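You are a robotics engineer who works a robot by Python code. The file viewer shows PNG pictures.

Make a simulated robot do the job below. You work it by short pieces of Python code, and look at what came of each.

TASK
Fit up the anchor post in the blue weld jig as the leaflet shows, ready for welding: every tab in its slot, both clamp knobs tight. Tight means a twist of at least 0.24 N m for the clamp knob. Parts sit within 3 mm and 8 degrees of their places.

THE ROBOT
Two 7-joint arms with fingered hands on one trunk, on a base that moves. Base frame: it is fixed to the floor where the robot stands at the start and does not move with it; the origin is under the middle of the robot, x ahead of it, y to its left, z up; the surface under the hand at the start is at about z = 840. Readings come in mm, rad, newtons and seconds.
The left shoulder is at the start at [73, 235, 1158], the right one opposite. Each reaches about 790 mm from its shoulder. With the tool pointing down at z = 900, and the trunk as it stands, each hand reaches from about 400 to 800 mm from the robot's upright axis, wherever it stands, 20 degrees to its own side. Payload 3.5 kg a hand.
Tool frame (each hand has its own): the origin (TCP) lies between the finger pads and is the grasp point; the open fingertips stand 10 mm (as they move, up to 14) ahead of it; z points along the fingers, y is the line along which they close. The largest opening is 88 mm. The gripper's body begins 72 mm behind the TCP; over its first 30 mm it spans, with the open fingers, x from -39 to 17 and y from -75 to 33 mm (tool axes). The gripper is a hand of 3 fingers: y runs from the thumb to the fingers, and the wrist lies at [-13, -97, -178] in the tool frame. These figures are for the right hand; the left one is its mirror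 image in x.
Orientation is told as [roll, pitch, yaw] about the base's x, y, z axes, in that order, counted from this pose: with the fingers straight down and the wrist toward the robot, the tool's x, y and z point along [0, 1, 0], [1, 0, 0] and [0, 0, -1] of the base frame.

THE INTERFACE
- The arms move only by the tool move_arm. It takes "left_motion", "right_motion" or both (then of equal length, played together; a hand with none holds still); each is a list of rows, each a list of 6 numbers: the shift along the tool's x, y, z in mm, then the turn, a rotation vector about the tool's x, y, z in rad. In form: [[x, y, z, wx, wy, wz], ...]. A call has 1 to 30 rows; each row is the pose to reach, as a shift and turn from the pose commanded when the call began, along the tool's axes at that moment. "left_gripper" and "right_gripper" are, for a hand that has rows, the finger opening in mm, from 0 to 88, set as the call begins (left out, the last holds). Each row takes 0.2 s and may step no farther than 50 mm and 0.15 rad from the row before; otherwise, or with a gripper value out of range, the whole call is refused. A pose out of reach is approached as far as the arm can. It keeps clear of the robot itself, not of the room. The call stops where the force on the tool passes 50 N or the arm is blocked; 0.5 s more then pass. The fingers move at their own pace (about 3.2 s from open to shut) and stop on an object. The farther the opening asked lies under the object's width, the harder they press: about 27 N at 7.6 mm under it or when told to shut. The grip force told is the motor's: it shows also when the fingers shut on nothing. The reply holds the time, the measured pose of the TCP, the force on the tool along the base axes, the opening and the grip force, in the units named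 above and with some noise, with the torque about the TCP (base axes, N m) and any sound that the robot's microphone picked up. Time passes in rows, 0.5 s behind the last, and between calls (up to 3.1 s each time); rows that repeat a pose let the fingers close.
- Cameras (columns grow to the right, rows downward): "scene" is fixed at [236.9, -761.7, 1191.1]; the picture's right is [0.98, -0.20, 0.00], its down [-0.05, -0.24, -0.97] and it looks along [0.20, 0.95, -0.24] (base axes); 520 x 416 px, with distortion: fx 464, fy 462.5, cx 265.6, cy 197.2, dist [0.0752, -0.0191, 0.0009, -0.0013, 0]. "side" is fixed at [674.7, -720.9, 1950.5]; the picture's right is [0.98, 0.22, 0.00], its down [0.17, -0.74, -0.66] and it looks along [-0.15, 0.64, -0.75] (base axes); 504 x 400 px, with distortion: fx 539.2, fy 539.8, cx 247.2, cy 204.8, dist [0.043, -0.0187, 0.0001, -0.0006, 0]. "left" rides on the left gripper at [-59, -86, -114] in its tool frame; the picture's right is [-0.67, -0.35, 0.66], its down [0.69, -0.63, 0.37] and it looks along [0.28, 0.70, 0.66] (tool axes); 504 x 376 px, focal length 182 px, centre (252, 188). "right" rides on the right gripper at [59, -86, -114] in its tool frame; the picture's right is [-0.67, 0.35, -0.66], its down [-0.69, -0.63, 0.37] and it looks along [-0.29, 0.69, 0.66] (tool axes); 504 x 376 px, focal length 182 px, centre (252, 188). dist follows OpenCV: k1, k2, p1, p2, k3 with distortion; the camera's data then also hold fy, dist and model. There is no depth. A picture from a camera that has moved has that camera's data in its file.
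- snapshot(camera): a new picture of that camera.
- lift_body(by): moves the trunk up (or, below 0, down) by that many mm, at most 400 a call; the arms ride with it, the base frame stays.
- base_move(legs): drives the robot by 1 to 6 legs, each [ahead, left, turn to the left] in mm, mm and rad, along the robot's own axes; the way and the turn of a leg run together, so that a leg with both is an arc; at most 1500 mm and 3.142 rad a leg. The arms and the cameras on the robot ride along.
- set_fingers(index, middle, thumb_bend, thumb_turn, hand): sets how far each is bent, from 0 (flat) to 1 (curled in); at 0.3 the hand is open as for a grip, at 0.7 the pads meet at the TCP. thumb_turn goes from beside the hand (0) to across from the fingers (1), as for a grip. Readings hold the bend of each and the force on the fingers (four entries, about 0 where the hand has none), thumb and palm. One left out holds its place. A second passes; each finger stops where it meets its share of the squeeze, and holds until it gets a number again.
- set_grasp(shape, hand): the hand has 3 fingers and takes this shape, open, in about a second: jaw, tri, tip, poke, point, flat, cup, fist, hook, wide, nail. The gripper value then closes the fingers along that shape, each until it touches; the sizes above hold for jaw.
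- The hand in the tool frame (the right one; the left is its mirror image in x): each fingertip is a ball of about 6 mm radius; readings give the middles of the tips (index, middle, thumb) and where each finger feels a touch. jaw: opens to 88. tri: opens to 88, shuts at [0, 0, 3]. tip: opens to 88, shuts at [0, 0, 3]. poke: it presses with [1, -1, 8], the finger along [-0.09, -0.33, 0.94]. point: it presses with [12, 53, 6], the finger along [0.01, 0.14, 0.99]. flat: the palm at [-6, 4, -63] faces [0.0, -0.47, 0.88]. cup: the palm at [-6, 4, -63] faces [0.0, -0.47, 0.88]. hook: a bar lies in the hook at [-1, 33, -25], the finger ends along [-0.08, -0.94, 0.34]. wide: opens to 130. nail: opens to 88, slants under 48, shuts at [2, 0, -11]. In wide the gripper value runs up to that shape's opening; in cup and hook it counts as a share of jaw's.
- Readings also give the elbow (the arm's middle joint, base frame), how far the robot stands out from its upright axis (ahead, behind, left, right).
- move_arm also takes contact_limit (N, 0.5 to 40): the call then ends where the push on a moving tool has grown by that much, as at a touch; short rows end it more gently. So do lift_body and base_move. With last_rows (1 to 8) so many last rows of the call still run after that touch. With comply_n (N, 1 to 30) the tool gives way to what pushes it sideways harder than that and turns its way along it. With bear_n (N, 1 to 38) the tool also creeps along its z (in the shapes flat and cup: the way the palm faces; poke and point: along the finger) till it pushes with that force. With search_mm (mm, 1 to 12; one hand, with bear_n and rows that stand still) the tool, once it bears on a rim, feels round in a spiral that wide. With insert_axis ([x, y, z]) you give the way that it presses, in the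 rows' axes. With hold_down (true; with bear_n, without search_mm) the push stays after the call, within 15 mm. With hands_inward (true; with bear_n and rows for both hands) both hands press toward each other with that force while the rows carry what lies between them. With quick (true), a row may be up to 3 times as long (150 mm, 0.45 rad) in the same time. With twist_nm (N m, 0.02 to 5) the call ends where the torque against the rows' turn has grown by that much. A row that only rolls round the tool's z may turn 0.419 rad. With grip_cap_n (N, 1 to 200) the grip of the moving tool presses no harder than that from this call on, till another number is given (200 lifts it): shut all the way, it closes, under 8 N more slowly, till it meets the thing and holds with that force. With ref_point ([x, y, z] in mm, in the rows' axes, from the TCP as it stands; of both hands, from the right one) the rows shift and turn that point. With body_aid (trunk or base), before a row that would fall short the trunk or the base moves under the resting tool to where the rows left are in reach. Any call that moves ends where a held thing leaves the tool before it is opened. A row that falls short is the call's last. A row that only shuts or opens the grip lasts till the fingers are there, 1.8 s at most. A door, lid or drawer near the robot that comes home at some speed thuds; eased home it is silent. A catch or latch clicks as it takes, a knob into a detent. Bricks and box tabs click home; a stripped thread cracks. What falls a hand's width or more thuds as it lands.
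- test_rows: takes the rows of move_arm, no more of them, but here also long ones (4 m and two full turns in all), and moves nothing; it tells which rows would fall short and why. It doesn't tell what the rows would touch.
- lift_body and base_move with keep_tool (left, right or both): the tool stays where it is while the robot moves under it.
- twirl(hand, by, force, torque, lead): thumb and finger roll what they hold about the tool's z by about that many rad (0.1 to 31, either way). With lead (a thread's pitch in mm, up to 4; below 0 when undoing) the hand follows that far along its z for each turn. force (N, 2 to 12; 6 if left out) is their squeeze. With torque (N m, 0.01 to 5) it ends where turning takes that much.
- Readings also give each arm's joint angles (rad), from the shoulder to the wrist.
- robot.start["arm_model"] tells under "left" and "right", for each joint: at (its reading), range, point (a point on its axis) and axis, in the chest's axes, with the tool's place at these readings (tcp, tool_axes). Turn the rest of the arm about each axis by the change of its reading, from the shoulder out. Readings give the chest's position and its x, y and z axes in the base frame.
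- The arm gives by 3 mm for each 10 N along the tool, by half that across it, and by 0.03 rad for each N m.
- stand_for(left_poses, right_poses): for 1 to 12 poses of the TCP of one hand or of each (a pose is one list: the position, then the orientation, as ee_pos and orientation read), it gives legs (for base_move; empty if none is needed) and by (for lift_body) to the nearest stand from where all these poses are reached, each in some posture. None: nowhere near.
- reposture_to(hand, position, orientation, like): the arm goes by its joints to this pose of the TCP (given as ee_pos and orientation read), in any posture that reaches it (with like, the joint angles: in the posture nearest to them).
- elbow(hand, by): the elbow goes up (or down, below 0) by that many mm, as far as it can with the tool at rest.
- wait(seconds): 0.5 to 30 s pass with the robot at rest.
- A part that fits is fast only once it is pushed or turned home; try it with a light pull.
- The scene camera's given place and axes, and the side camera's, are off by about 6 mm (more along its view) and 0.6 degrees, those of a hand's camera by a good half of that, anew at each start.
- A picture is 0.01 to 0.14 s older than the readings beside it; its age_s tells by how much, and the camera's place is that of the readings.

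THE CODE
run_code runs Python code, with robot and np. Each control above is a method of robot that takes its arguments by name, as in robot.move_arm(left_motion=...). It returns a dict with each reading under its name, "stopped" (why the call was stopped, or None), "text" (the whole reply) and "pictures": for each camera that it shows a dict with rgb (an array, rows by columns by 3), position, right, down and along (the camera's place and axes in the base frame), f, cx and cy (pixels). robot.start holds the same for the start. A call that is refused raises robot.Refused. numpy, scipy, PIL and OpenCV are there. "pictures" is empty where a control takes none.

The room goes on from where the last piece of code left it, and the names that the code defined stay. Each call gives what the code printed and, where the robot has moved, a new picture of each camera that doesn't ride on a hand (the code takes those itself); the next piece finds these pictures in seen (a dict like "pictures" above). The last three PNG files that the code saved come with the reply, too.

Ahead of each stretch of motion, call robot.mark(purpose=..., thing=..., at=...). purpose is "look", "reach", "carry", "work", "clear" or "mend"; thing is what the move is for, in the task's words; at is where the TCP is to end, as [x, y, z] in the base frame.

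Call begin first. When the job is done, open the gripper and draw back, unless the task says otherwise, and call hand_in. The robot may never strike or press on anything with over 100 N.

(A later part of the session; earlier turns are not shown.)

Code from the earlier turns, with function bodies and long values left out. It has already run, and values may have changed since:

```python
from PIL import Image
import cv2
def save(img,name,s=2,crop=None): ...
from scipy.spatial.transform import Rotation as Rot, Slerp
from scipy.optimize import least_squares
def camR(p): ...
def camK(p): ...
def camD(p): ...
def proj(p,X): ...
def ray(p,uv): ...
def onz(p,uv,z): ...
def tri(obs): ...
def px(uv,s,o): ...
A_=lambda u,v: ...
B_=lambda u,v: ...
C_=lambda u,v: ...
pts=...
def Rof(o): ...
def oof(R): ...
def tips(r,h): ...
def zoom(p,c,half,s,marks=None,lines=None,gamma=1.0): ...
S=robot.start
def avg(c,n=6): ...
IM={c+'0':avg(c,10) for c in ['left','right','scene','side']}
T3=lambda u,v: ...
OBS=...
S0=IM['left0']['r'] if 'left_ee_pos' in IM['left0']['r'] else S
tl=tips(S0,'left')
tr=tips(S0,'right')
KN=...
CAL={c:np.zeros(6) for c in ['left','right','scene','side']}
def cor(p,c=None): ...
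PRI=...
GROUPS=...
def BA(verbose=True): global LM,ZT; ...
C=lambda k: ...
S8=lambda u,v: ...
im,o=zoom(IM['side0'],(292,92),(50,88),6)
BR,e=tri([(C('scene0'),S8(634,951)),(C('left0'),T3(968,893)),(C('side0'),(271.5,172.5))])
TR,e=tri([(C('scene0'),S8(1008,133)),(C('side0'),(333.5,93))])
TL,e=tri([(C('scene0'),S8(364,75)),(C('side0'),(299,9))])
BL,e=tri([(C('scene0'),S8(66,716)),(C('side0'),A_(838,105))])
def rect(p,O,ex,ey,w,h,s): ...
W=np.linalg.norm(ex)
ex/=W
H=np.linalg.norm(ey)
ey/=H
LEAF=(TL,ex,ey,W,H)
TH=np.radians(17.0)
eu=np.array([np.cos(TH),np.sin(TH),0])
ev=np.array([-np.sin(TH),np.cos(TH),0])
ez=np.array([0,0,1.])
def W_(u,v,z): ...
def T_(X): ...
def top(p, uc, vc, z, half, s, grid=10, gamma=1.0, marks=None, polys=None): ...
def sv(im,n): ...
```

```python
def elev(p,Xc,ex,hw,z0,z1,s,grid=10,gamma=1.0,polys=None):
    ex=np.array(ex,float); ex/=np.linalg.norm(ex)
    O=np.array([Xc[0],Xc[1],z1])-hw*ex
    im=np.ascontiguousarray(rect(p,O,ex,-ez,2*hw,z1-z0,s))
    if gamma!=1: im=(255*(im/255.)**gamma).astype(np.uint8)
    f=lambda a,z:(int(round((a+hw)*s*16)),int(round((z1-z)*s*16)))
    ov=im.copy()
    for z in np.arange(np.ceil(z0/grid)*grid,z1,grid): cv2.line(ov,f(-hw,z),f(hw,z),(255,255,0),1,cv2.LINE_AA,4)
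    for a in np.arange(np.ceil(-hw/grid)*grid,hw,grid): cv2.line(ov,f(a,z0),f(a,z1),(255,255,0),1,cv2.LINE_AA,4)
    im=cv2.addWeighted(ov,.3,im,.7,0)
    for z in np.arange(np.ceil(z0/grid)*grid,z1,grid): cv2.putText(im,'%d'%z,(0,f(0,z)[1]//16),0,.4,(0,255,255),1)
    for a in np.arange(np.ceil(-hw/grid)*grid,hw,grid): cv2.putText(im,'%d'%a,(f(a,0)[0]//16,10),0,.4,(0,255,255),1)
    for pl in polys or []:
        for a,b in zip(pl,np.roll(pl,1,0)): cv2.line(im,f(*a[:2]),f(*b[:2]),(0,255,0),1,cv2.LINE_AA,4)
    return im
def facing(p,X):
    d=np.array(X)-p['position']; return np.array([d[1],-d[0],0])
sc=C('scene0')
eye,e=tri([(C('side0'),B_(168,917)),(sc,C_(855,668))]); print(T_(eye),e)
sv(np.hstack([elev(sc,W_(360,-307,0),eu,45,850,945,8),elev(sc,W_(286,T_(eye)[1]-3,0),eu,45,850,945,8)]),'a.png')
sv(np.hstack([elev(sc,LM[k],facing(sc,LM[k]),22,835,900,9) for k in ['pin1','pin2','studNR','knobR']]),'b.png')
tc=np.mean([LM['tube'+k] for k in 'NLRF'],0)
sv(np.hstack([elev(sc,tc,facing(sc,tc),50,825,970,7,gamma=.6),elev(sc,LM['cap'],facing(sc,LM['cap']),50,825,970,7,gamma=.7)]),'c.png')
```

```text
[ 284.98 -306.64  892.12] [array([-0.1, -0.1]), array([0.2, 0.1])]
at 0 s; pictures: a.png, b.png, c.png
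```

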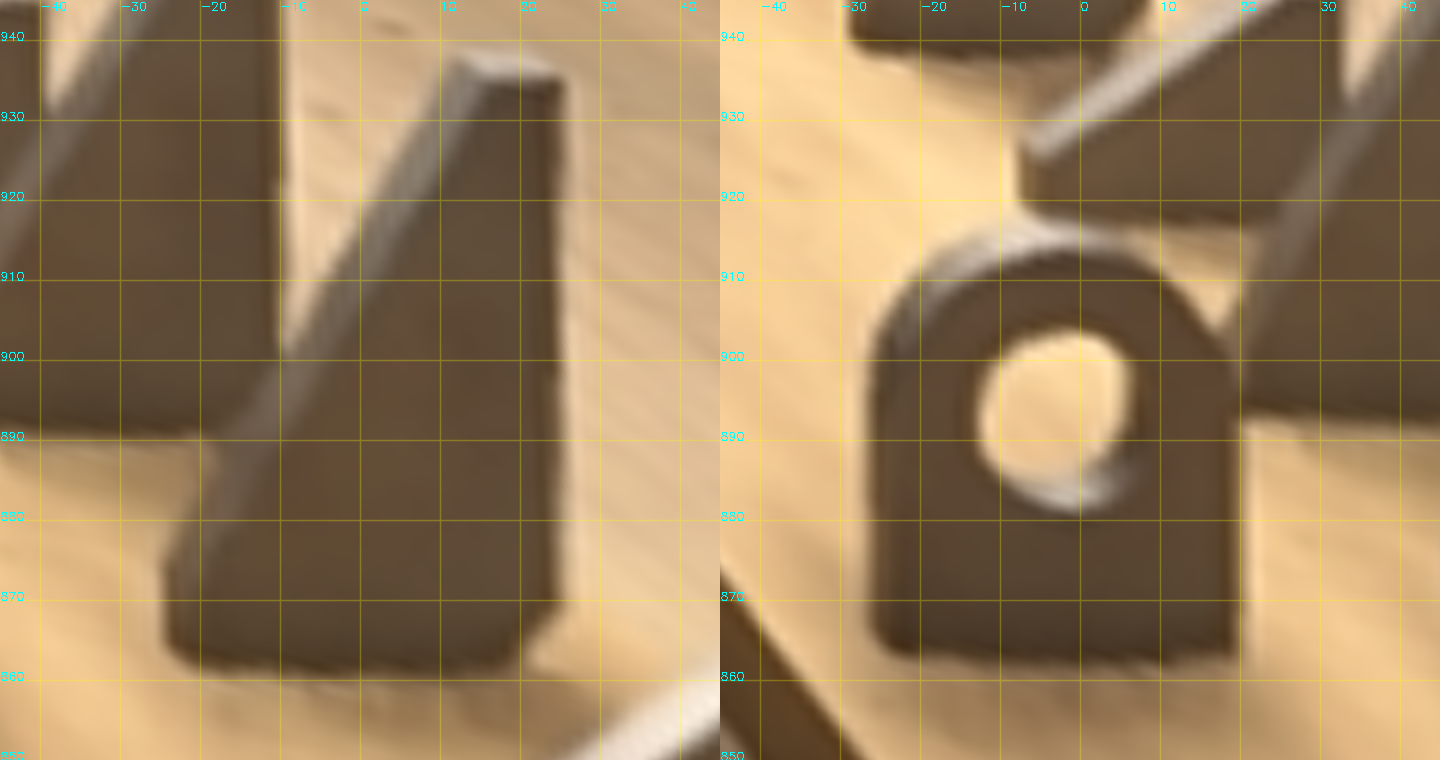

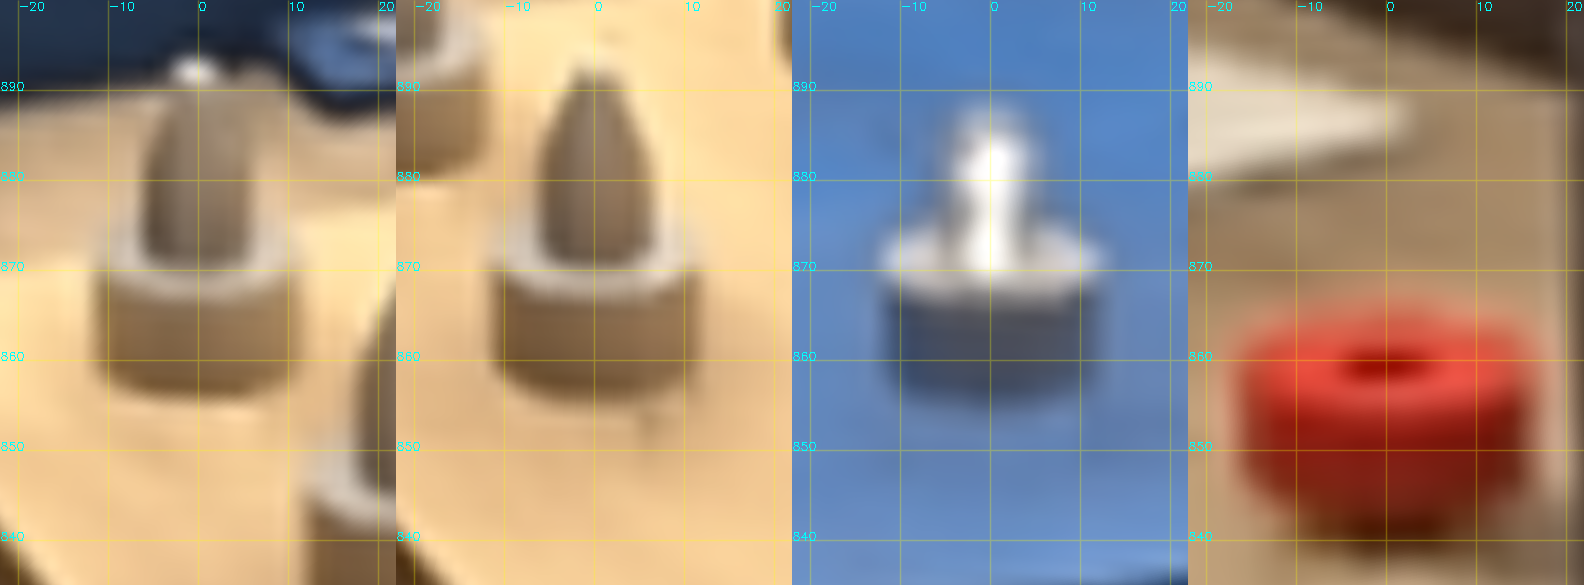

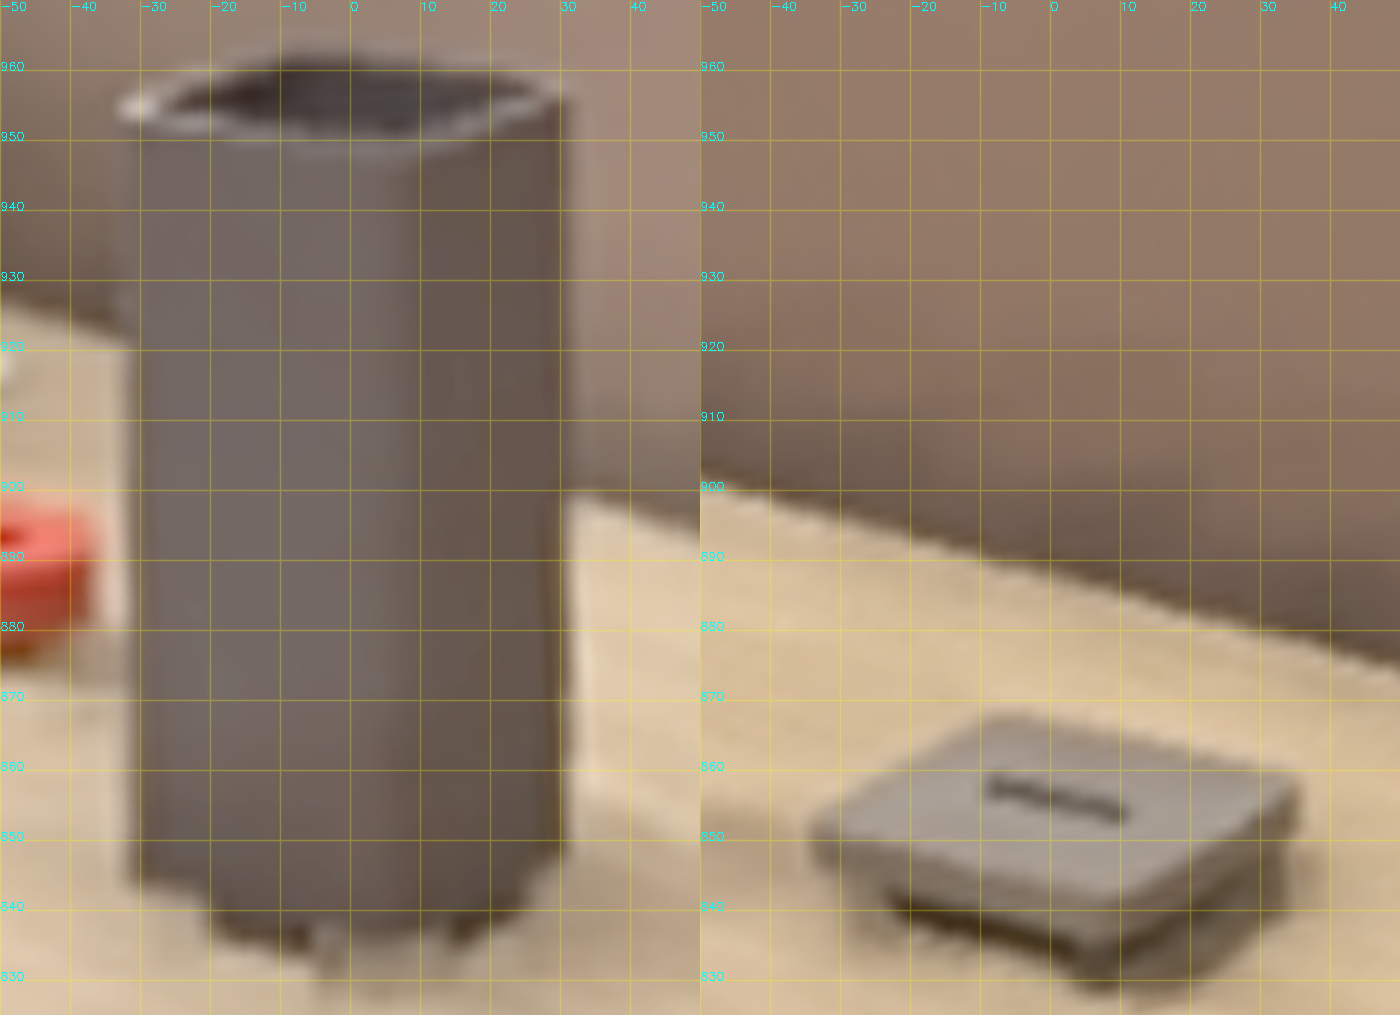

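```python
import time
a=np.array([robot.snapshot(camera='right')['pictures']['right']['position'] for i in range(6)]); print(a)
print(robot.snapshot(camera='right')['text'])
LAST=robot.start
def Rt(yaw,pitch=0,roll=0,th=None):
    # yaw relative to the table, degrees
    return Rof([np.radians(roll),np.radians(pitch),np.radians(yaw)+(TH if th is None else th)])
CMD={h:(np.array(LAST[h+'_ee_pos'],float),Rof([0,0,0])) for h in ['left','right']}
def rel(h,poses):
    p0,Ra=CMD[h]
    return [list(map(float,np.r_[Ra.T@(np.array(p)-p0),Rot.from_matrix(Ra.T@R).as_rotvec()])) for p,R in poses]
def virt(u,v,z,yaw,stand,pitch=0,roll=0):
    return (np.array([u-stand[0],v-stand[1],z]),Rt(yaw,pitch,roll,th=0))
st=(-120,250)
def tst(h,L):
    r=robot.test_rows(**{h+'_motion':rel(h,L)}); print(r['text']); return r
r=tst('right',[virt(286,-105,920,0,st),virt(286,-105,872,0,st),virt(413,78,920,20,st),virt(413,78,872,20,st),virt(302,190,872,30,st)])
print(r.keys())
r=tst('right',[virt(365,-105,1000,-45,st),virt(365,-105,900,-90,st),virt(365,-105,1020,-90,st),virt(380,0,1050,0,st),virt(405,134,1050,90,st),virt(405,134,915,90,st)])
r=tst('right',[virt(365,-304,1000,45,st),virt(365,-304,900,90,st),virt(365,-304,1020,90,st),virt(310,134,915,90,st),virt(357,180,1020,0,st),virt(357,180,915,0,st)])
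r=tst('right',[virt(675,95,856,0,st),virt(645,-29,930,18,st),virt(697,-251,856,6,st)])
r=tst('left',[virt(377,605,856,0,st),virt(413,190,895,-30,st)])
```

```text
[[ 327.4 -142.7 1301. ]
 [ 327.4 -142.7 1301. ]
 [ 327.4 -142.7 1301. ]
 [ 327.4 -142.7 1301. ]
 [ 327.4 -142.7 1301. ]
 [ 327.4 -142.7 1301. ]]
taken
every row is in reach
right fingertips at the last pose, as now bent (base frame): [[460.0, -31.0, 872.0], [468.0, -43.0, 871.0], [377.0, -85.0, 873.0]]
dict_keys(['stopped', 'text', 'every row is in reach', 'right fingertips at the last pose, as now bent (base frame)', 'pictures'])
right hand would fall short: row 5, 6 (row 5: joint 7 at its end (1 is at the shoulder); short by 77.0 mm and 0.925 rad; another posture of the arm reaches the last pose; with body_aid the robot looks for a place from which the rows are in reach)
right fingertips at the last pose, as now bent (base frame): [[518.0, -67.0, 915.0], [532.0, -66.0, 914.0], [523.0, -166.0, 916.0]]
right hand would fall short: row 1, 2, 3, 4, 5 (row 1: joint 7 at its end (1 is at the shoulder); short by 271.0 mm and 0.524 rad; another posture of the arm reaches the last pose; with body_aid the robot looks for a place from which the rows are in reach)
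right fingertips at the last pose, as now bent (base frame): [[524.0, -65.0, 915.0], [525.0, -79.0, 914.0], [425.0, -70.0, 916.0]]
right hand would fall short: row 1, 2, 3 (row 1: joint 7 at its end (1 is at the shoulder); short by 57.0 mm and 0.0 rad; no clear posture reaches the last pose from here; it does with the base 200.0 mm ahead and 0.0 to the left; with body_aid the robot looks for a place from which the rows are in reach)
right fingertips at the last pose, as now bent (base frame): [[863.0, -491.0, 856.0], [866.0, -505.0, 855.0], [766.0, -506.0, 857.0]]
every row is in reach
left fingertips at the last pose, as now bent (base frame): [[571.0, -89.0, 896.0], [579.0, -78.0, 895.0], [488.0, -36.0, 897.0]]
at 0 s; pictures: scene, side
```

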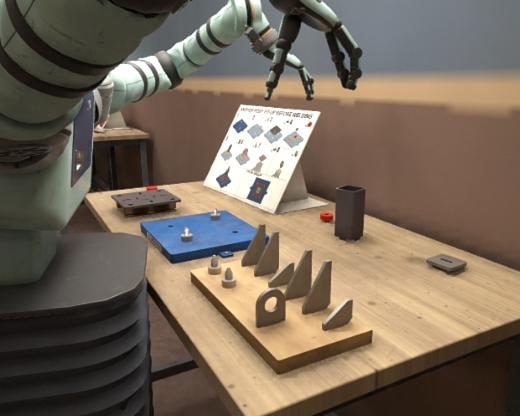

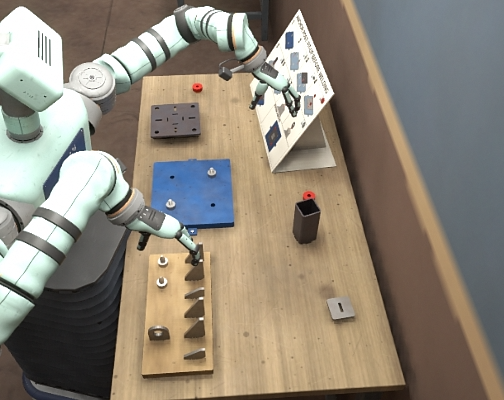

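```python
AM=robot.start['arm_model']
def rv(a,t):
    K=np.array([[0,-a[2],a[1]],[a[2],0,-a[0]],[-a[1],a[0],0]]); return np.eye(3)+np.sin(t)*K+(1-np.cos(t))*K@K
MOD={h:dict(at=np.array(m['at']),P=np.array(m['point']),A=np.array(m['axis'])/np.linalg.norm(m['axis'],axis=1)[:,None],rng=np.array(m['range']),tcp=np.array(m['tcp']),R=np.array(m['tool_axes']).T) for h,m in AM.items()}
CH0=(np.array([14.,0,1149.4]),np.array(robot.start['chest axes']).T)
def fk(h,q,ch=CH0):
    m=MOD[h]; R=ch[1].copy(); t=ch[0].copy(); Ps=[];As=[]
    for i in range(7):
        Ps.append(R@m['P'][i]+t); As.append(R@m['A'][i])
        Ri=rv(m['A'][i],q[i]-m['at'][i]); t=t+R@(m['P'][i]-Ri@m['P'][i]); R=R@Ri
    return R@m['tcp']+t,R@m['R'],np.array(Ps),np.array(As)
def ik(h,p,R,q0,ch=CH0,it=60,center=0.05):
    m=MOD[h]; q=np.array(q0,float); lo,hi=m['rng'].T; mid=(lo+hi)/2; hw=(hi-lo)/2
    for k in range(it):
        pp,RR,Ps,As=fk(h,q,ch)
        e=np.r_[(p-pp)/300,Rot.from_matrix(R@RR.T).as_rotvec()]
        J=np.vstack([np.cross(As,pp-Ps).T/300,As.T])
        Ji=J.T@np.linalg.inv(J@J.T+1e-4*np.eye(6))
        dq=Ji@e
        if k<it-8: dq+=(np.eye(7)-Ji@J)@(-center*4*((q-mid)/hw)**5)
        n=np.abs(dq).max()
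        if n>.4: dq*=.4/n
        q=np.clip(q+dq,lo,hi)
    return q,np.linalg.norm(e),np.minimum(q-lo,hi-q).min(),Ps[3]
print(fk('right',MOD['right']['at'])[0])
st=(-120,250)
tg={'pin':(286,-105,872,0),'holeFR':(413,78,872,20),'holeNL':(302,190,872,30),'g-90':(365,-105,900,-90),'g4-90':(365,-304,900,-90),'g+90':(365,-105,900,90),'g4+90':(365,-304,900,90),'far+90':(405,134,915,90),'far-90':(405,134,915,-90),'near+90':(310,134,915,90),'near-90':(310,134,915,-90),'left0':(357,180,915,0),'right0':(357,90,915,0),'tube':(645,-29,930,18),'knobR':(675,95,856,0)}
for h in ['right','left']:
  for n,t in tg.items():
    p,R=virt(*t,st)
    for sg in (1,-1):
        best=None
        for j5 in (-2,0,2):
          for j7 in (-2,0,2):
            q0=[1,.8,-.7,1.6,j5,1.5*sg,j7]
            o=ik(h,p,R,q0,it=40)
            if o[1]<1e-3 and np.sign(o[0][5])==sg and (best is None or o[2]>best[2]): best=o
        print(h,n,sg,None if best is None else (best[0],round(best[2],2),best[3].round()))
```

```text
[ 408.15 -201.78 1188.55]
right pin 1 (array([ 0.41, -0.1 ,  0.7 ,  2.28,  2.37,  2.4 ,  1.7 ]), np.float64(0.23), array([ 153., -220.,  859.]))
right pin -1 (array([ 0.01,  1.14, -0.01,  2.26,  1.17, -1.44,  1.08]), np.float64(0.25), array([  64., -513., 1015.]))
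right holeFR 1 (array([ 1.53,  1.12, -1.68,  1.89, -2.5 ,  0.85, -2.21]), np.float64(0.36), array([ 302., -431., 1175.]))
right holeFR -1 (array([ 0.59,  0.34, -0.15,  1.86,  1.03, -1.89,  0.71]), np.float64(0.65), array([ 221., -317.,  902.]))
right holeNL 1 (array([ 0.34, -0.19, -0.22,  2.17,  2.35,  2.2 ,  2.14]), np.float64(0.21), array([ 133., -169.,  861.]))
right holeNL -1 (array([ 0.5 ,  0.27, -0.47,  2.18,  1.01, -2.08,  0.99]), np.float64(0.33), array([ 192., -292.,  879.]))
right g-90 1 (array([ 1.82,  1.16, -2.02,  1.8 , -2.34,  1.8 , -1.12]), np.float64(0.53), array([ 298., -422., 1237.]))
right g-90 -1 (array([ 0.83, -0.23,  0.58,  1.79, -0.31, -2.3 ,  1.65]), np.float64(0.17), array([ 252., -155.,  926.]))
right g4-90 1 (array([ 1.56,  1.48, -1.85,  1.52, -2.4 ,  1.56, -1.52]), np.float64(0.46), array([ 221., -494., 1211.]))
right g4-90 -1 (array([ 0.73,  0.39,  0.6 ,  1.5 ,  0.25, -2.28,  1.66]), np.float64(0.58), array([ 253., -340.,  934.]))
right g+90 1 (array([ 0.85,  1.27, -0.7 ,  1.4 , -1.6 ,  1.65,  1.25]), np.float64(1.12), array([ 214., -497., 1097.]))
right g+90 -1 (array([ 0.69,  1.06, -0.28,  1.39,  2.39, -1.98, -0.67]), np.float64(0.47), array([ 214., -477., 1037.]))
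right g4+90 1 None
right g4+90 -1 None
right far+90 1 (array([ 1.21,  0.88, -0.97,  1.48, -1.72,  1.37,  1.89]), np.float64(1.03), array([ 318., -398., 1088.]))
right far+90 -1 (array([ 0.99,  0.64, -0.51,  1.47,  2.03, -1.8 , -0.28]), np.float64(0.84), array([ 306., -363., 1012.]))
right far-90 1 (array([ 1.95,  0.46, -1.98,  1.35, -2.02,  1.95, -1.06]), np.float64(0.58), array([ 368., -225., 1232.]))
right far-90 -1 (array([ 1.71,  0.52, -1.59,  1.35,  2.34, -2.39, -2.66]), np.float64(0.34), array([ 374., -258., 1171.]))
right near+90 1 (array([ 0.92,  0.94, -0.71,  1.94, -1.98,  1.48,  2.13]), np.float64(0.58), array([ 268., -435., 1040.]))
right near+90 -1 (array([ 0.8 ,  0.78, -0.5 ,  1.93,  2.  , -1.73, -0.06]), np.float64(0.58), array([ 260., -411.,  993.]))
right near-90 1 (array([ 2.  ,  0.57, -1.95,  1.79, -1.99,  1.92, -0.72]), np.float64(0.62), array([ 361., -249., 1256.]))
right near-90 -1 (array([ 1.83,  0.61, -1.74,  1.79,  2.42, -2.2 , -2.44]), np.float64(0.44), array([ 368., -275., 1214.]))
right left0 1 (array([ 1.95,  0.79, -1.94,  2.07, -2.59,  1.28, -1.53]), np.float64(0.27), array([ 349., -317., 1256.]))
right left0 -1 (array([ 1.05,  0.64, -0.9 ,  2.06,  1.28, -2.15,  2.02]), np.float64(0.46), array([ 314., -352., 1017.]))
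right right0 1 (array([ 0.54, -0.17,  0.04,  2.15,  2.01,  2.36,  2.24]), np.float64(0.23), array([ 188., -174.,  880.]))
right right0 -1 (array([ 0.54, -0.02, -0.05,  2.15,  0.8 , -2.42,  1.06]), np.float64(0.36), array([ 196., -215.,  877.]))
right tube 1 None
right tube -1 None
right knobR 1 None
right knobR -1 None
left pin 1 None
left pin -1 None
left holeFR 1 (array([ 1.9 , -0.23, -1.91,  0.68, -2.11,  1.44, -1.78]), np.float64(0.17), array([ 308.,   43., 1149.]))
left holeFR -1 (array([ 1.63, -0.22, -1.33,  0.68,  1.3 , -1.73,  2.19]), np.float64(0.18), array([ 313.,   61., 1099.]))
left holeNL 1 (array([ 2.1 ,  0.12, -1.97,  1.67, -2.19,  1.53, -1.06]), np.float64(0.53), array([ 341.,  115., 1243.]))
left holeNL -1 (array([ 2.05,  0.15, -1.93,  1.67,  1.83, -1.61,  3.  ]), np.float64(0.0), array([ 348.,  125., 1231.]))
left g-90 1 None
left g-90 -1 None
left g4-90 1 None
left g4-90 -1 None
left g+90 1 None
left g+90 -1 None
left g4+90 1 None
left g4+90 -1 None
left far+90 1 None
left far+90 -1 None
left far-90 1 (array([ 1.63,  0.34, -1.4 ,  1.07, -1.45,  1.03,  2.18]), np.float64(0.74), array([ 373.,  212., 1136.]))
left far-90 -1 (array([ 1.48,  0.29, -1.11,  1.07,  2.  , -1.23, -0.29]), np.float64(0.69), array([ 367.,  212., 1095.]))
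left near+90 1 (array([ 2.05, -0.24, -1.94,  0.74, -1.87,  2.22, -1.15]), np.float64(0.16), array([ 298.,   31., 1186.]))
left near+90 -1 (array([ 1.87, -0.21, -1.58,  0.74,  2.66, -2.55, -2.42]), np.float64(0.2), array([ 311.,   47., 1153.]))
left near-90 1 (array([ 1.27,  0.34, -0.98,  1.57, -2.23,  1.38,  2.5 ]), np.float64(0.51), array([ 351.,  248., 1041.]))
left near-90 -1 (array([ 1.61,  0.48, -1.43,  1.58,  1.88, -0.89,  0.03]), np.float64(0.89), array([ 374.,  255., 1143.]))
left left0 1 (array([ 2.1 ,  0.33, -1.94,  1.7 , -2.31,  1.23, -1.46]), np.float64(0.56), array([ 353.,  172., 1264.]))
left left0 -1 (array([ 1.42,  0.33, -1.21,  1.71,  1.34, -2.03,  2.24]), np.float64(0.73), array([ 364.,  229., 1078.]))
left right0 1 (array([ 2.1 ,  0.06, -1.88,  1.35, -2.16,  1.26, -1.61]), np.float64(0.46), array([ 334.,   97., 1237.]))
left right0 -1 (array([ 1.65,  0.08, -1.36,  1.35,  1.39, -1.82,  2.22]), np.float64(0.49), array([ 357.,  137., 1123.]))
left tube 1 None
left tube -1 None
left knobR 1 None
left knobR -1 None
at 0 s; pictures: none, as the robot has not moved
```

```python
def pz(p,R): return list(map(float,np.r_[p,oof(R)]))
def sf(st,RL,LL=None):
    kw={}
    if RL: kw['right_poses']=[pz(*virt(*t[:4],st,*t[4:])) for t in RL]
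    if LL: kw['left_poses']=[pz(*virt(*t[:4],st,*t[4:])) for t in LL]
    return robot.stand_for(**kw)['text']
for st in [(-120,250),(-80,250),(-50,250)]:
    print(st)
    print(' pins/plate',sf(st,[(286,-105,870,0),(286,-165,870,0),(413,78,870,0),(302,190,870,20),(309,345,868,2,0,18),(357,52,872,0,0,18)],[(309,510,868,2,0,-18),(357,216,872,0,0,-18),(377,605,856,0),(413,190,895,0)]))
    print(' knobR',sf(st,[(675,95,856,0)]))
    print(' tube',sf(st,[(645,-29,935,18)]))
    print(' cap',sf(st,[(697,-251,856,6)]))
    print(' g',sf(st,[(362,-105,905,90),(362,-155,905,90),(362,-255,905,-90),(362,-304,905,-90)]))
sd=C('side0')
print('table near edge',T_(onz(sd,A_(92,45),840)),T_(onz(sd,(111,398),840)),'far',T_(LM['t_cFR']))
print(T_(tri([(sd,(128,232)),(sc,(143,238))])[0]),tri([(sd,(118,268)),(sc,(137,293))]))
```

```text
(-120, 250)
 pins/plate legs: []
by: 0.0
 knobR legs: [[75.0, 0.0, 0.0], [0.0, 0.0, 0.262]]
by: -100.0
 tube legs: [[75.0, 0.0, 0.0], [0.0, 0.0, 0.262]]
by: -100.0
 cap legs: [[75.0, -375.0, 0.0], [0.0, 0.0, 0.262]]
by: -100.0
 g legs: []
by: -100.0
(-80, 250)
 pins/plate legs: []
by: 0.0
 knobR legs: [[75.0, 0.0, 0.0]]
by: -100.0
 tube legs: [[75.0, 0.0, 0.0]]
by: -100.0
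 cap legs: [[75.0, -150.0, 0.0], [0.0, 0.0, 0.524]]
by: -100.0
 g legs: []
by: 0.0
(-50, 250)
 pins/plate legs: []
by: 0.0
 knobR legs: [[75.0, 0.0, 0.0]]
by: -100.0
 tube legs: [[75.0, 0.0, 0.0]]
by: 0.0
 cap legs: [[75.0, -75.0, 0.0], [0.0, 0.0, 0.262]]
by: -100.0
 g legs: []
by: 0.0
table near edge [191.81 699.12 840.  ] [ 188.45 -420.5   840.  ] far [ 801.66 -431.94  841.27]
[195.23 -33.63 912.06] (array([183.45, -35.7 , 838.35]), [array([-3.4, -2.2]), array([5.5, 2.4])])
at 0 s; pictures: scene, side
```

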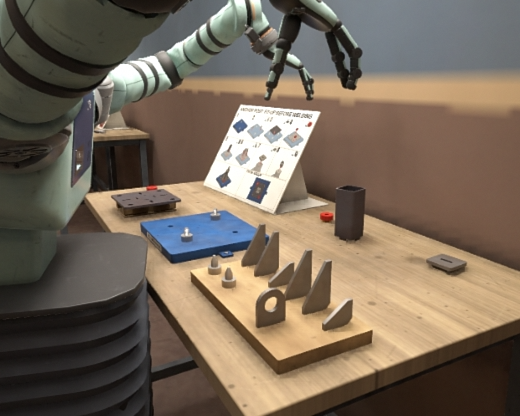

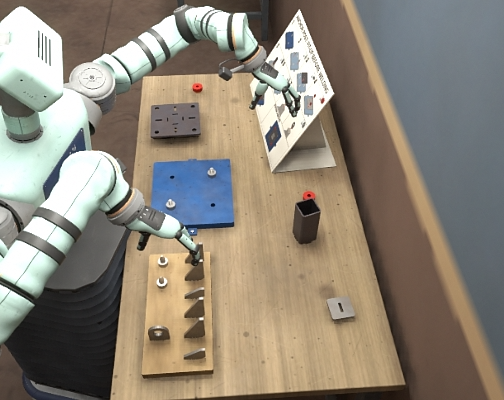

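```python
def leg_to(u,v,head_deg,r=None):
    x,y,hd=(r or LAST)['robot x, y, heading']
    d=W_(u,v,0)[:2]-[x,y]; t=TH+np.radians(head_deg)-hd
    d=np.array([[np.cos(hd),np.sin(hd)],[-np.sin(hd),np.cos(hd)]])@d
    M=np.eye(2) if abs(t)<1e-4 else np.array([[np.sin(t),-(1-np.cos(t))],[1-np.cos(t),np.sin(t)]])/t
    a=np.linalg.solve(M,d); return [float(a[0]),float(a[1]),float(t)]
lg=leg_to(-90,265,0); print(lg)
robot.mark(purpose='reach',thing='locating pin',at=list(map(float,W_(323,64,1186))))
LAST=robot.base_move(legs=[lg]); print(LAST['text'])
for c in ['left','right','scene','side']: IM[c+'1']=avg(c)
S1=LAST
X=np.array(list(LM.values()))
for h,n in [('left','b.png'),('right','c.png')]:
    im,o=zoom(IM[h+'1'],(252,188),(252,188),3,proj(C(h+'1'),X[(X-IM[h+'1']['position'])@IM[h+'1']['along']>0])); sv(im,n)
```

```text
[-130.1162030590154, 249.41264669475729, 0.29670597283903605]
t: 2.4
left_ee_pos: [241.1, 638.5, 1150.9]
left_orientation: [-0.002, -0.001, 0.301]
left_force: [0.3, -0.2, 0.4]
left_torque: [-0.03, 0.0, 0.02]
left_opening: 87.6
left_grasp_force: 0.0
left_shape: jaw
left_bend: [0.3, 0.3, 0.3, 0.97]
left_finger forces: [0.0, 0.0, 0.0, 0.1, 0.0, 0.0]
left_fingertips: [[-5.2, 49.4, 2.7], [8.4, 50.2, 2.6], [0.3, -49.5, 1.1]]
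left_joint angles: [1.428, 1.389, -0.693, 1.939, 1.983, -1.904, 1.482]
left_elbow: [-79.2, 760.4, 1213.1]
right_ee_pos: [288.2, 159.5, 1186.6]
right_orientation: [-0.002, 0.0, 0.3]
right_force: [0.0, -1.1, -0.3]
right_torque: [-0.01, -0.02, 0.0]
right_opening: 87.6
right_grasp_force: 0.2
right_shape: jaw
right_bend: [0.3, 0.3, 0.3, 0.97]
right_finger forces: [0.0, 0.0, 0.1, 0.0, 0.0, 0.0]
right_fingertips: [[5.2, 49.5, 1.9], [-8.2, 49.4, 3.3], [0.2, -49.8, 1.2]]
right_joint angles: [1.834, 1.459, -0.923, 2.224, -2.201, 1.997, -2.583]
right_elbow: [184.9, -154.7, 1274.1]
trunk travel left (down, up): [-226.0, 228.0]
robot x, y, heading: [-163.7, 227.1, 0.3]
stands out: [572.0, 262.0, 554.0, 533.0]
chest position: [-151.9, 235.4, 1149.8]
chest axes: [[0.946, 0.2922, -0.1401], [-0.2953, 0.9554, -0.0015], [0.1335, 0.0428, 0.9901]]
at 2 s; pictures: scene, side, b.png, c.png
```

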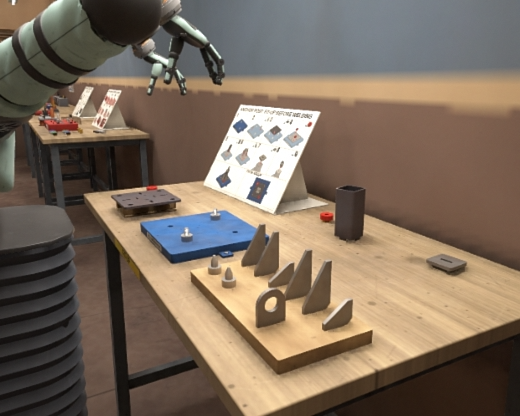

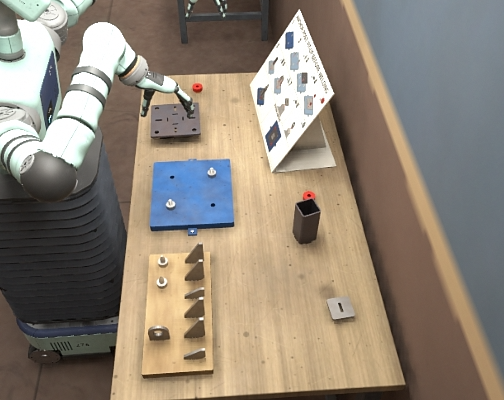

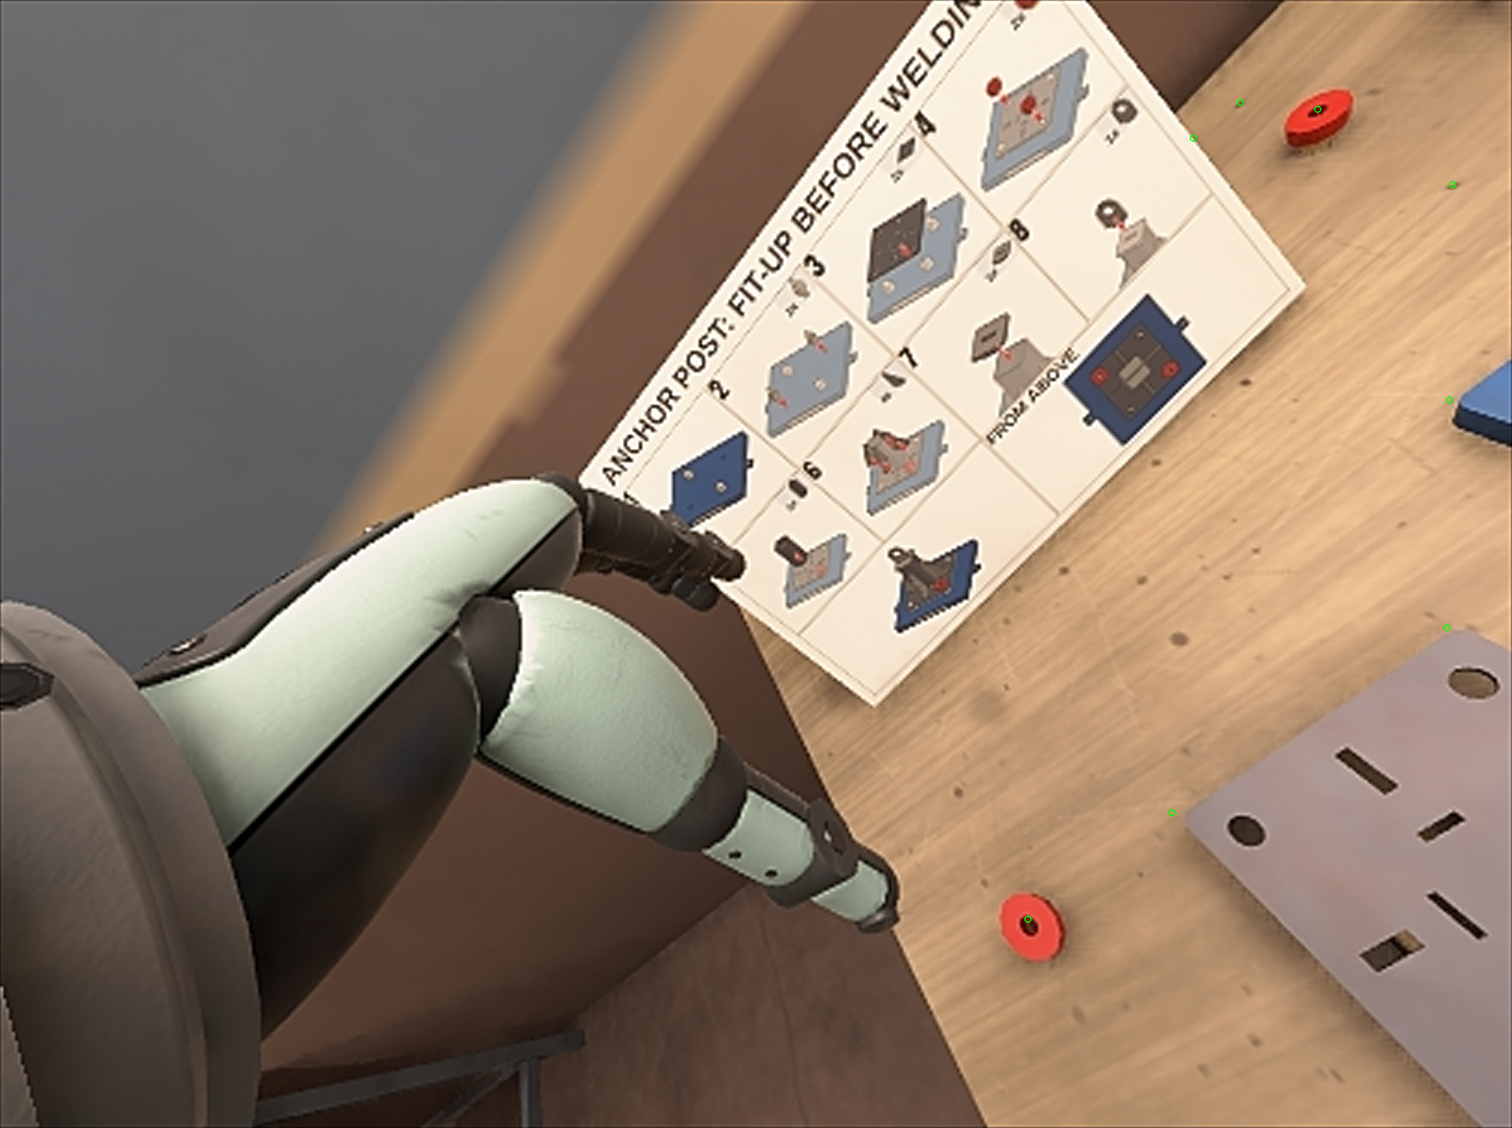

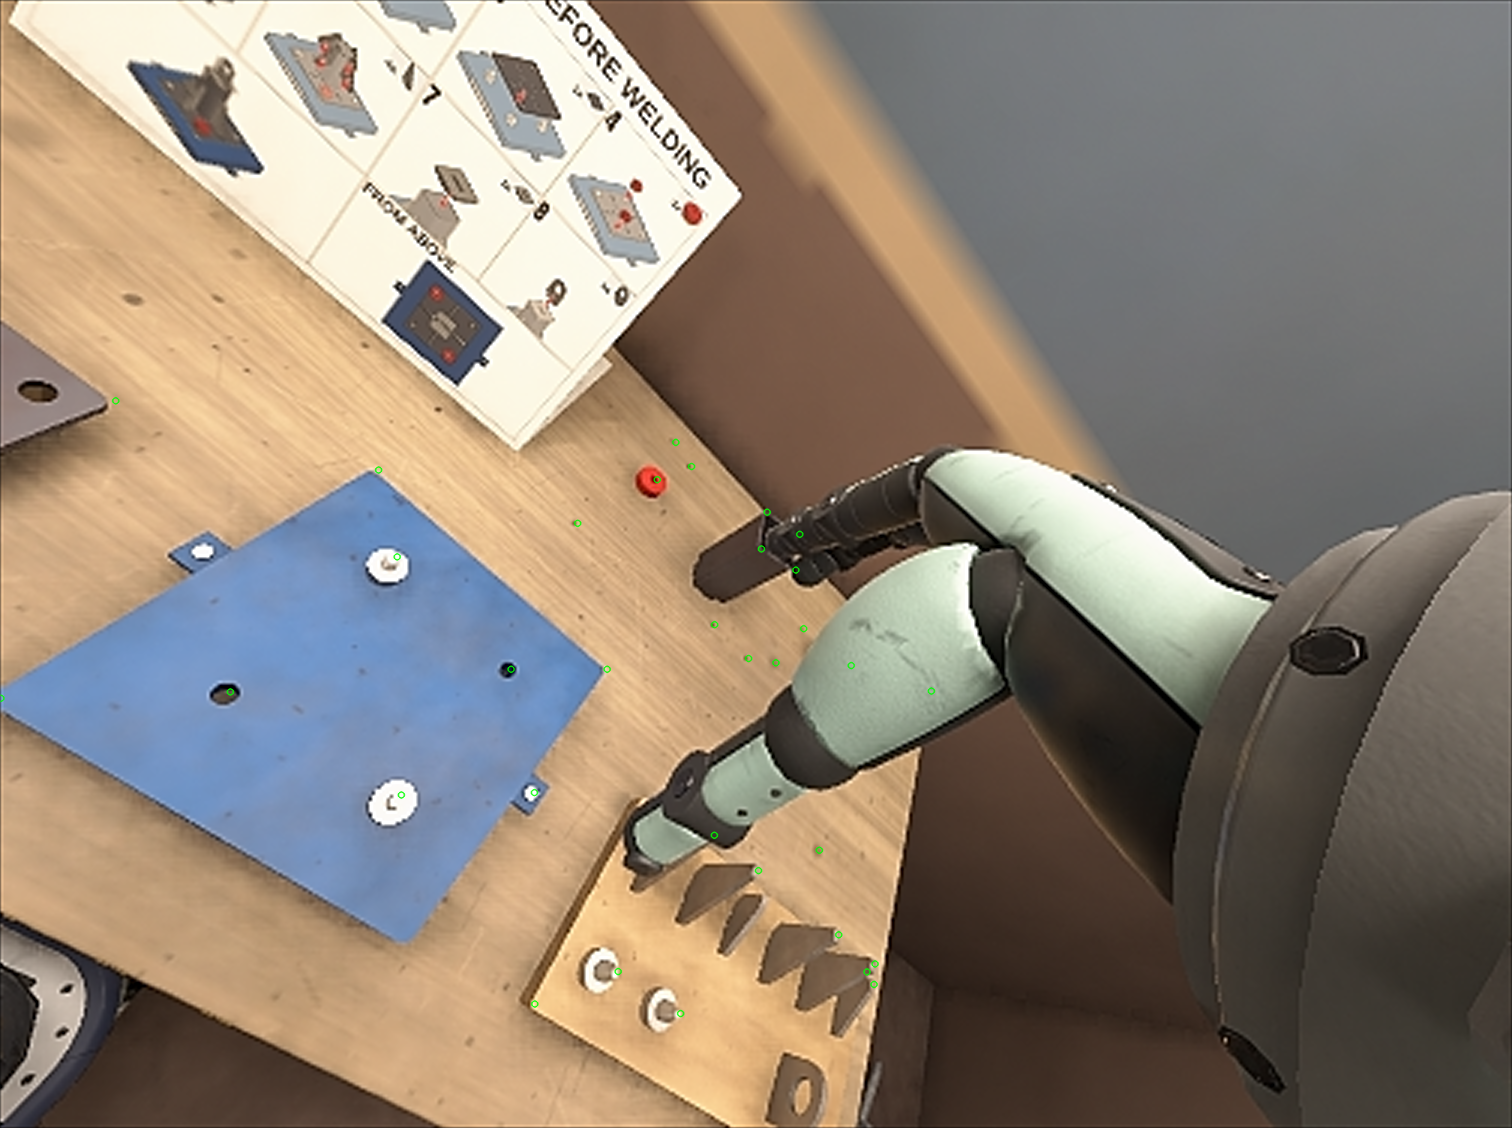

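```python
from scipy import ndimage as ndi
def patch(p,X,half,s=4):
    return rect(p,np.array(X)+half*eu+half*ev,-ev,-eu,2*half+1/s,2*half+1/s,s).astype(float)
def blob(k,X,r=2.5,wood=True,it=3,sign=1,minc=.12):
    p=C(k); X=np.array(X,float); s=4
    dep=(X-p['position'])@p['along']
    if dep<30: return None
    uv=proj(p,X); Hh,Ww=p['rgb'].shape[:2]
    if not(6<uv[0]<Ww-6 and 6<uv[1]<Hh-6): return None
    J=np.stack([proj(p,X+eu)-uv,proj(p,X+ev)-uv],1); mmpp=1/np.linalg.svd(J)[1].min()
    if mmpp>7: return None
    R_=r+1.5+1.2*mmpp; half=np.ceil(R_+3); X0=X.copy()
    for i in range(it+2):
        a=patch(p,X,half,s); g=a.mean(2); n=g.shape[0]
        yy,xx=(np.mgrid[:n,:g.shape[1]]/s-half); rr=np.hypot(xx,yy)
        ring=(rr>R_)&(rr<R_+2.5); bg=np.median(g[ring])
        d=sign*(bg-g)/max(bg,1); m=d[rr<R_].max()
        if m<minc: return None
        w=np.clip(d-.35*m,0,.35*m if not wood else 9)*(rr<R_)
        X=X-ev*(w*xx).sum()/w.sum()-eu*(w*yy).sum()/w.sum()
    if wood:
        c=a[ring]; 
        if g[ring].std()>.085*bg or not(np.median(c[:,0])>np.median(c[:,2])*1.25) or bg<110: return None
    if np.linalg.norm(X-X0)>6: return None
    return proj(p,X),X
# candidates from the side picture
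s_=1.0; tv=top(C('side1'),495,135,ZT,(300,560),s_,grid=0).astype(float).mean(2)
d=ndi.gaussian_filter(tv,6)-ndi.gaussian_filter(tv,1.5)
mx=(d==ndi.maximum_filter(d,13))&(d>9)
SP=[W_(795-i/s_,695-j/s_,ZT) for i,j in zip(*np.nonzero(mx))]
SP=[b[1] for b in (blob('side1',X) for X in SP) if b is not None]
def clearof(X):
    u,v,_=T_(X); return not(235<u<420 and -400<v<20) and not(225<u<490 and -20<v<280) and not(215<u<400 and 330<v<540) and not (u>535 and v>190)
SP=[X for X in SP if clearof(X)]; print(len(SP))
OBS=[o for o in OBS if not (o[1].startswith('t_') and o[1]!='t_cFR') and not o[1].startswith(('pl','jig','stud'))]
def addspots(k):
    n=0
    for i,X in enumerate(SP):
        b=blob(k,LM.get('t_%d'%i,X))
        if b is not None: OBS.append((k,'t_%d'%i,b[0],.25)); n+=1
    print(k,n)
for k in ['side1','scene1','left0','right0','left1','right1']: addspots(k)
def addblob(k,n,X,r,sig=.25,**kw):
    b=blob(k,X,r,wood=False,**kw)
    if b is None: print('none',k,n); return
    OBS[:]=[o for o in OBS if not(o[1]==n and (o[0]==k or (IM[k]['cam'] in('side','scene') and IM[o[0]]['cam']==IM[k]['cam'])))]
    OBS.append((k,n,b[0],sig)); print(k,n,T_(b[1]))
for k in ['side1','scene1','right1']:
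    for n in ['holeNL','holeFR']: addblob(k,n,LM[n],6)
for k in ['side1','left0','right0','left1','right1']: addblob(k,'knobR',LM['knobR'],4.5,.35)
for k in ['side1','left1']: addblob(k,'knobL',LM['knobL'],4.5,.35)
for k in ['side0','left1','right1','scene0']: addblob(k,'phFR',W_(366,372,873.5),6.5,.5)
for k in ['side0','left1','scene0']: addblob(k,'phFL',W_(362,484,873.5),6.5,.4)
for k,uv in dict(g2=(756,870),g3=(837,934),g4=(868,964),pin1=(614,972),pin2=(677,1014),rackNL=(530,1004)).items(): OBS.append(('right1',k,T3(*uv),.6))
GROUPS=[['holeNL','holeFR'],['g1','g2','g3','g4'],['rackNR','rackFR','rackNL'],['phFL','phFR'],['tubeN','tubeL','tubeR','tubeF'],['knobL','knobR'],['pin1','pin2']]
for off in (0,-.5):
    for k in IM:
        IM[k].setdefault('cx0',IM[k]['cx']);IM[k].setdefault('cy0',IM[k]['cy'])
        IM[k]['cx']=IM[k]['cx0']+off; IM[k]['cy']=IM[k]['cy0']+off
    BA(False)
for n in LM:
    if not n.startswith('t_'): print(n,T_(LM[n]))
sv(rect(C('left1'),*LEAF,3.6),'a.png'); sv(rect(C('right1'),*LEAF,3.6),'b.png')
```

```text
45
side1 45
scene1 15
left0 18
right0 25
left1 8
right1 19
side1 holeNL [301.84 190.21 859.75]
side1 holeFR [412.73  78.67 859.86]
none scene1 holeNL
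scene1 holeFR [413.22  79.04 859.86]
right1 holeNL [300.08 191.62 859.75]
right1 holeFR [411.15  79.65 859.86]
side1 knobR [675.04  95.17 860.27]
left0 knobR [675.18  95.38 860.27]
right0 knobR [674.76  94.91 860.27]
left1 knobR [673.94  96.41 860.27]
right1 knobR [671.57  97.54 860.27]
side1 knobL [377.13 604.13 860.31]
left1 knobL [373.85 606.72 860.31]
side0 phFR [365.67 372.64 873.5 ]
left1 phFR [364.67 366.94 873.5 ]
right1 phFR [364.99 371.43 873.5 ]
none scene0 phFR
side0 phFL [362.37 484.16 873.5 ]
left1 phFL [360.36 480.62 873.5 ]
none scene0 phFL
big side1 t_38 [1.19 0.35]
kn scene0 [-1.29 -0.38]
kn side0 [-1.28 -0.11]
kn left0 [-1.62 -4.86]
cost 64.45251393144787 zt 840.0028114875738
left [ 0.51 -6.63  8.62] [0.16 0.2  0.14]
right [-2.03  1.92  1.81] [ 0.06 -0.   -0.27]
scene [  0.42   3.52 -15.86] [-0.53  0.39  0.03]
side [-1.37 -3.53  3.88] [ 0.21  0.08 -0.33]
big side1 t_38 [1.21 0.45]
big right1 g4 [ 1.24 -0.01]
kn side0 [ 0.95 -0.01]
kn side0 [-1.24 -0.24]
kn left0 [-1.83 -5.05]
cost 65.0216696467316 zt 840.6894226010544
left [ 0.25 -7.23  7.47] [0.26 0.13 0.16]
right [-2.71  0.96  2.03] [ 0.05 -0.07 -0.27]
scene [  0.41   3.04 -15.39] [-0.48  0.32  0.08]
side [-0.64 -1.95  5.51] [ 0.33 -0.03 -0.26]
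cap [ 696.52 -251.19  855.16]
g1 [ 380.24 -105.69  934.41]
g2 [ 380.32 -155.37  934.47]
g3 [ 380.46 -255.11  934.36]
g4 [ 380.37 -304.44  934.4 ]
holeFR [411.98  78.41 859.68]
holeNL [300.3  190.57 859.6 ]
knobL [373.57 607.45 859.69]
knobR [674.4   95.67 859.59]
lugbolt [355.06   2.39 847.19]
phFL [359.78 480.84 877.51]
phFR [363.95 368.5  877.56]
pin1 [ 285.78 -104.71  891.71]
pin2 [ 285.23 -165.34  891.6 ]
rackFR [ 398.96 -383.93  859.87]
rackNL [251.5  -75.86 859.99]
rackNR [ 250.88 -384.4   860.13]
s2 [ 380.71 -354.53  895.63]
tubeF [659.28   0.23 955.66]
tubeL [614.26 -14.51 955.77]
tubeN [630.07 -58.93 955.74]
tubeR [674.38 -44.4  955.76]
at 2 s; pictures: a.png, b.png
```

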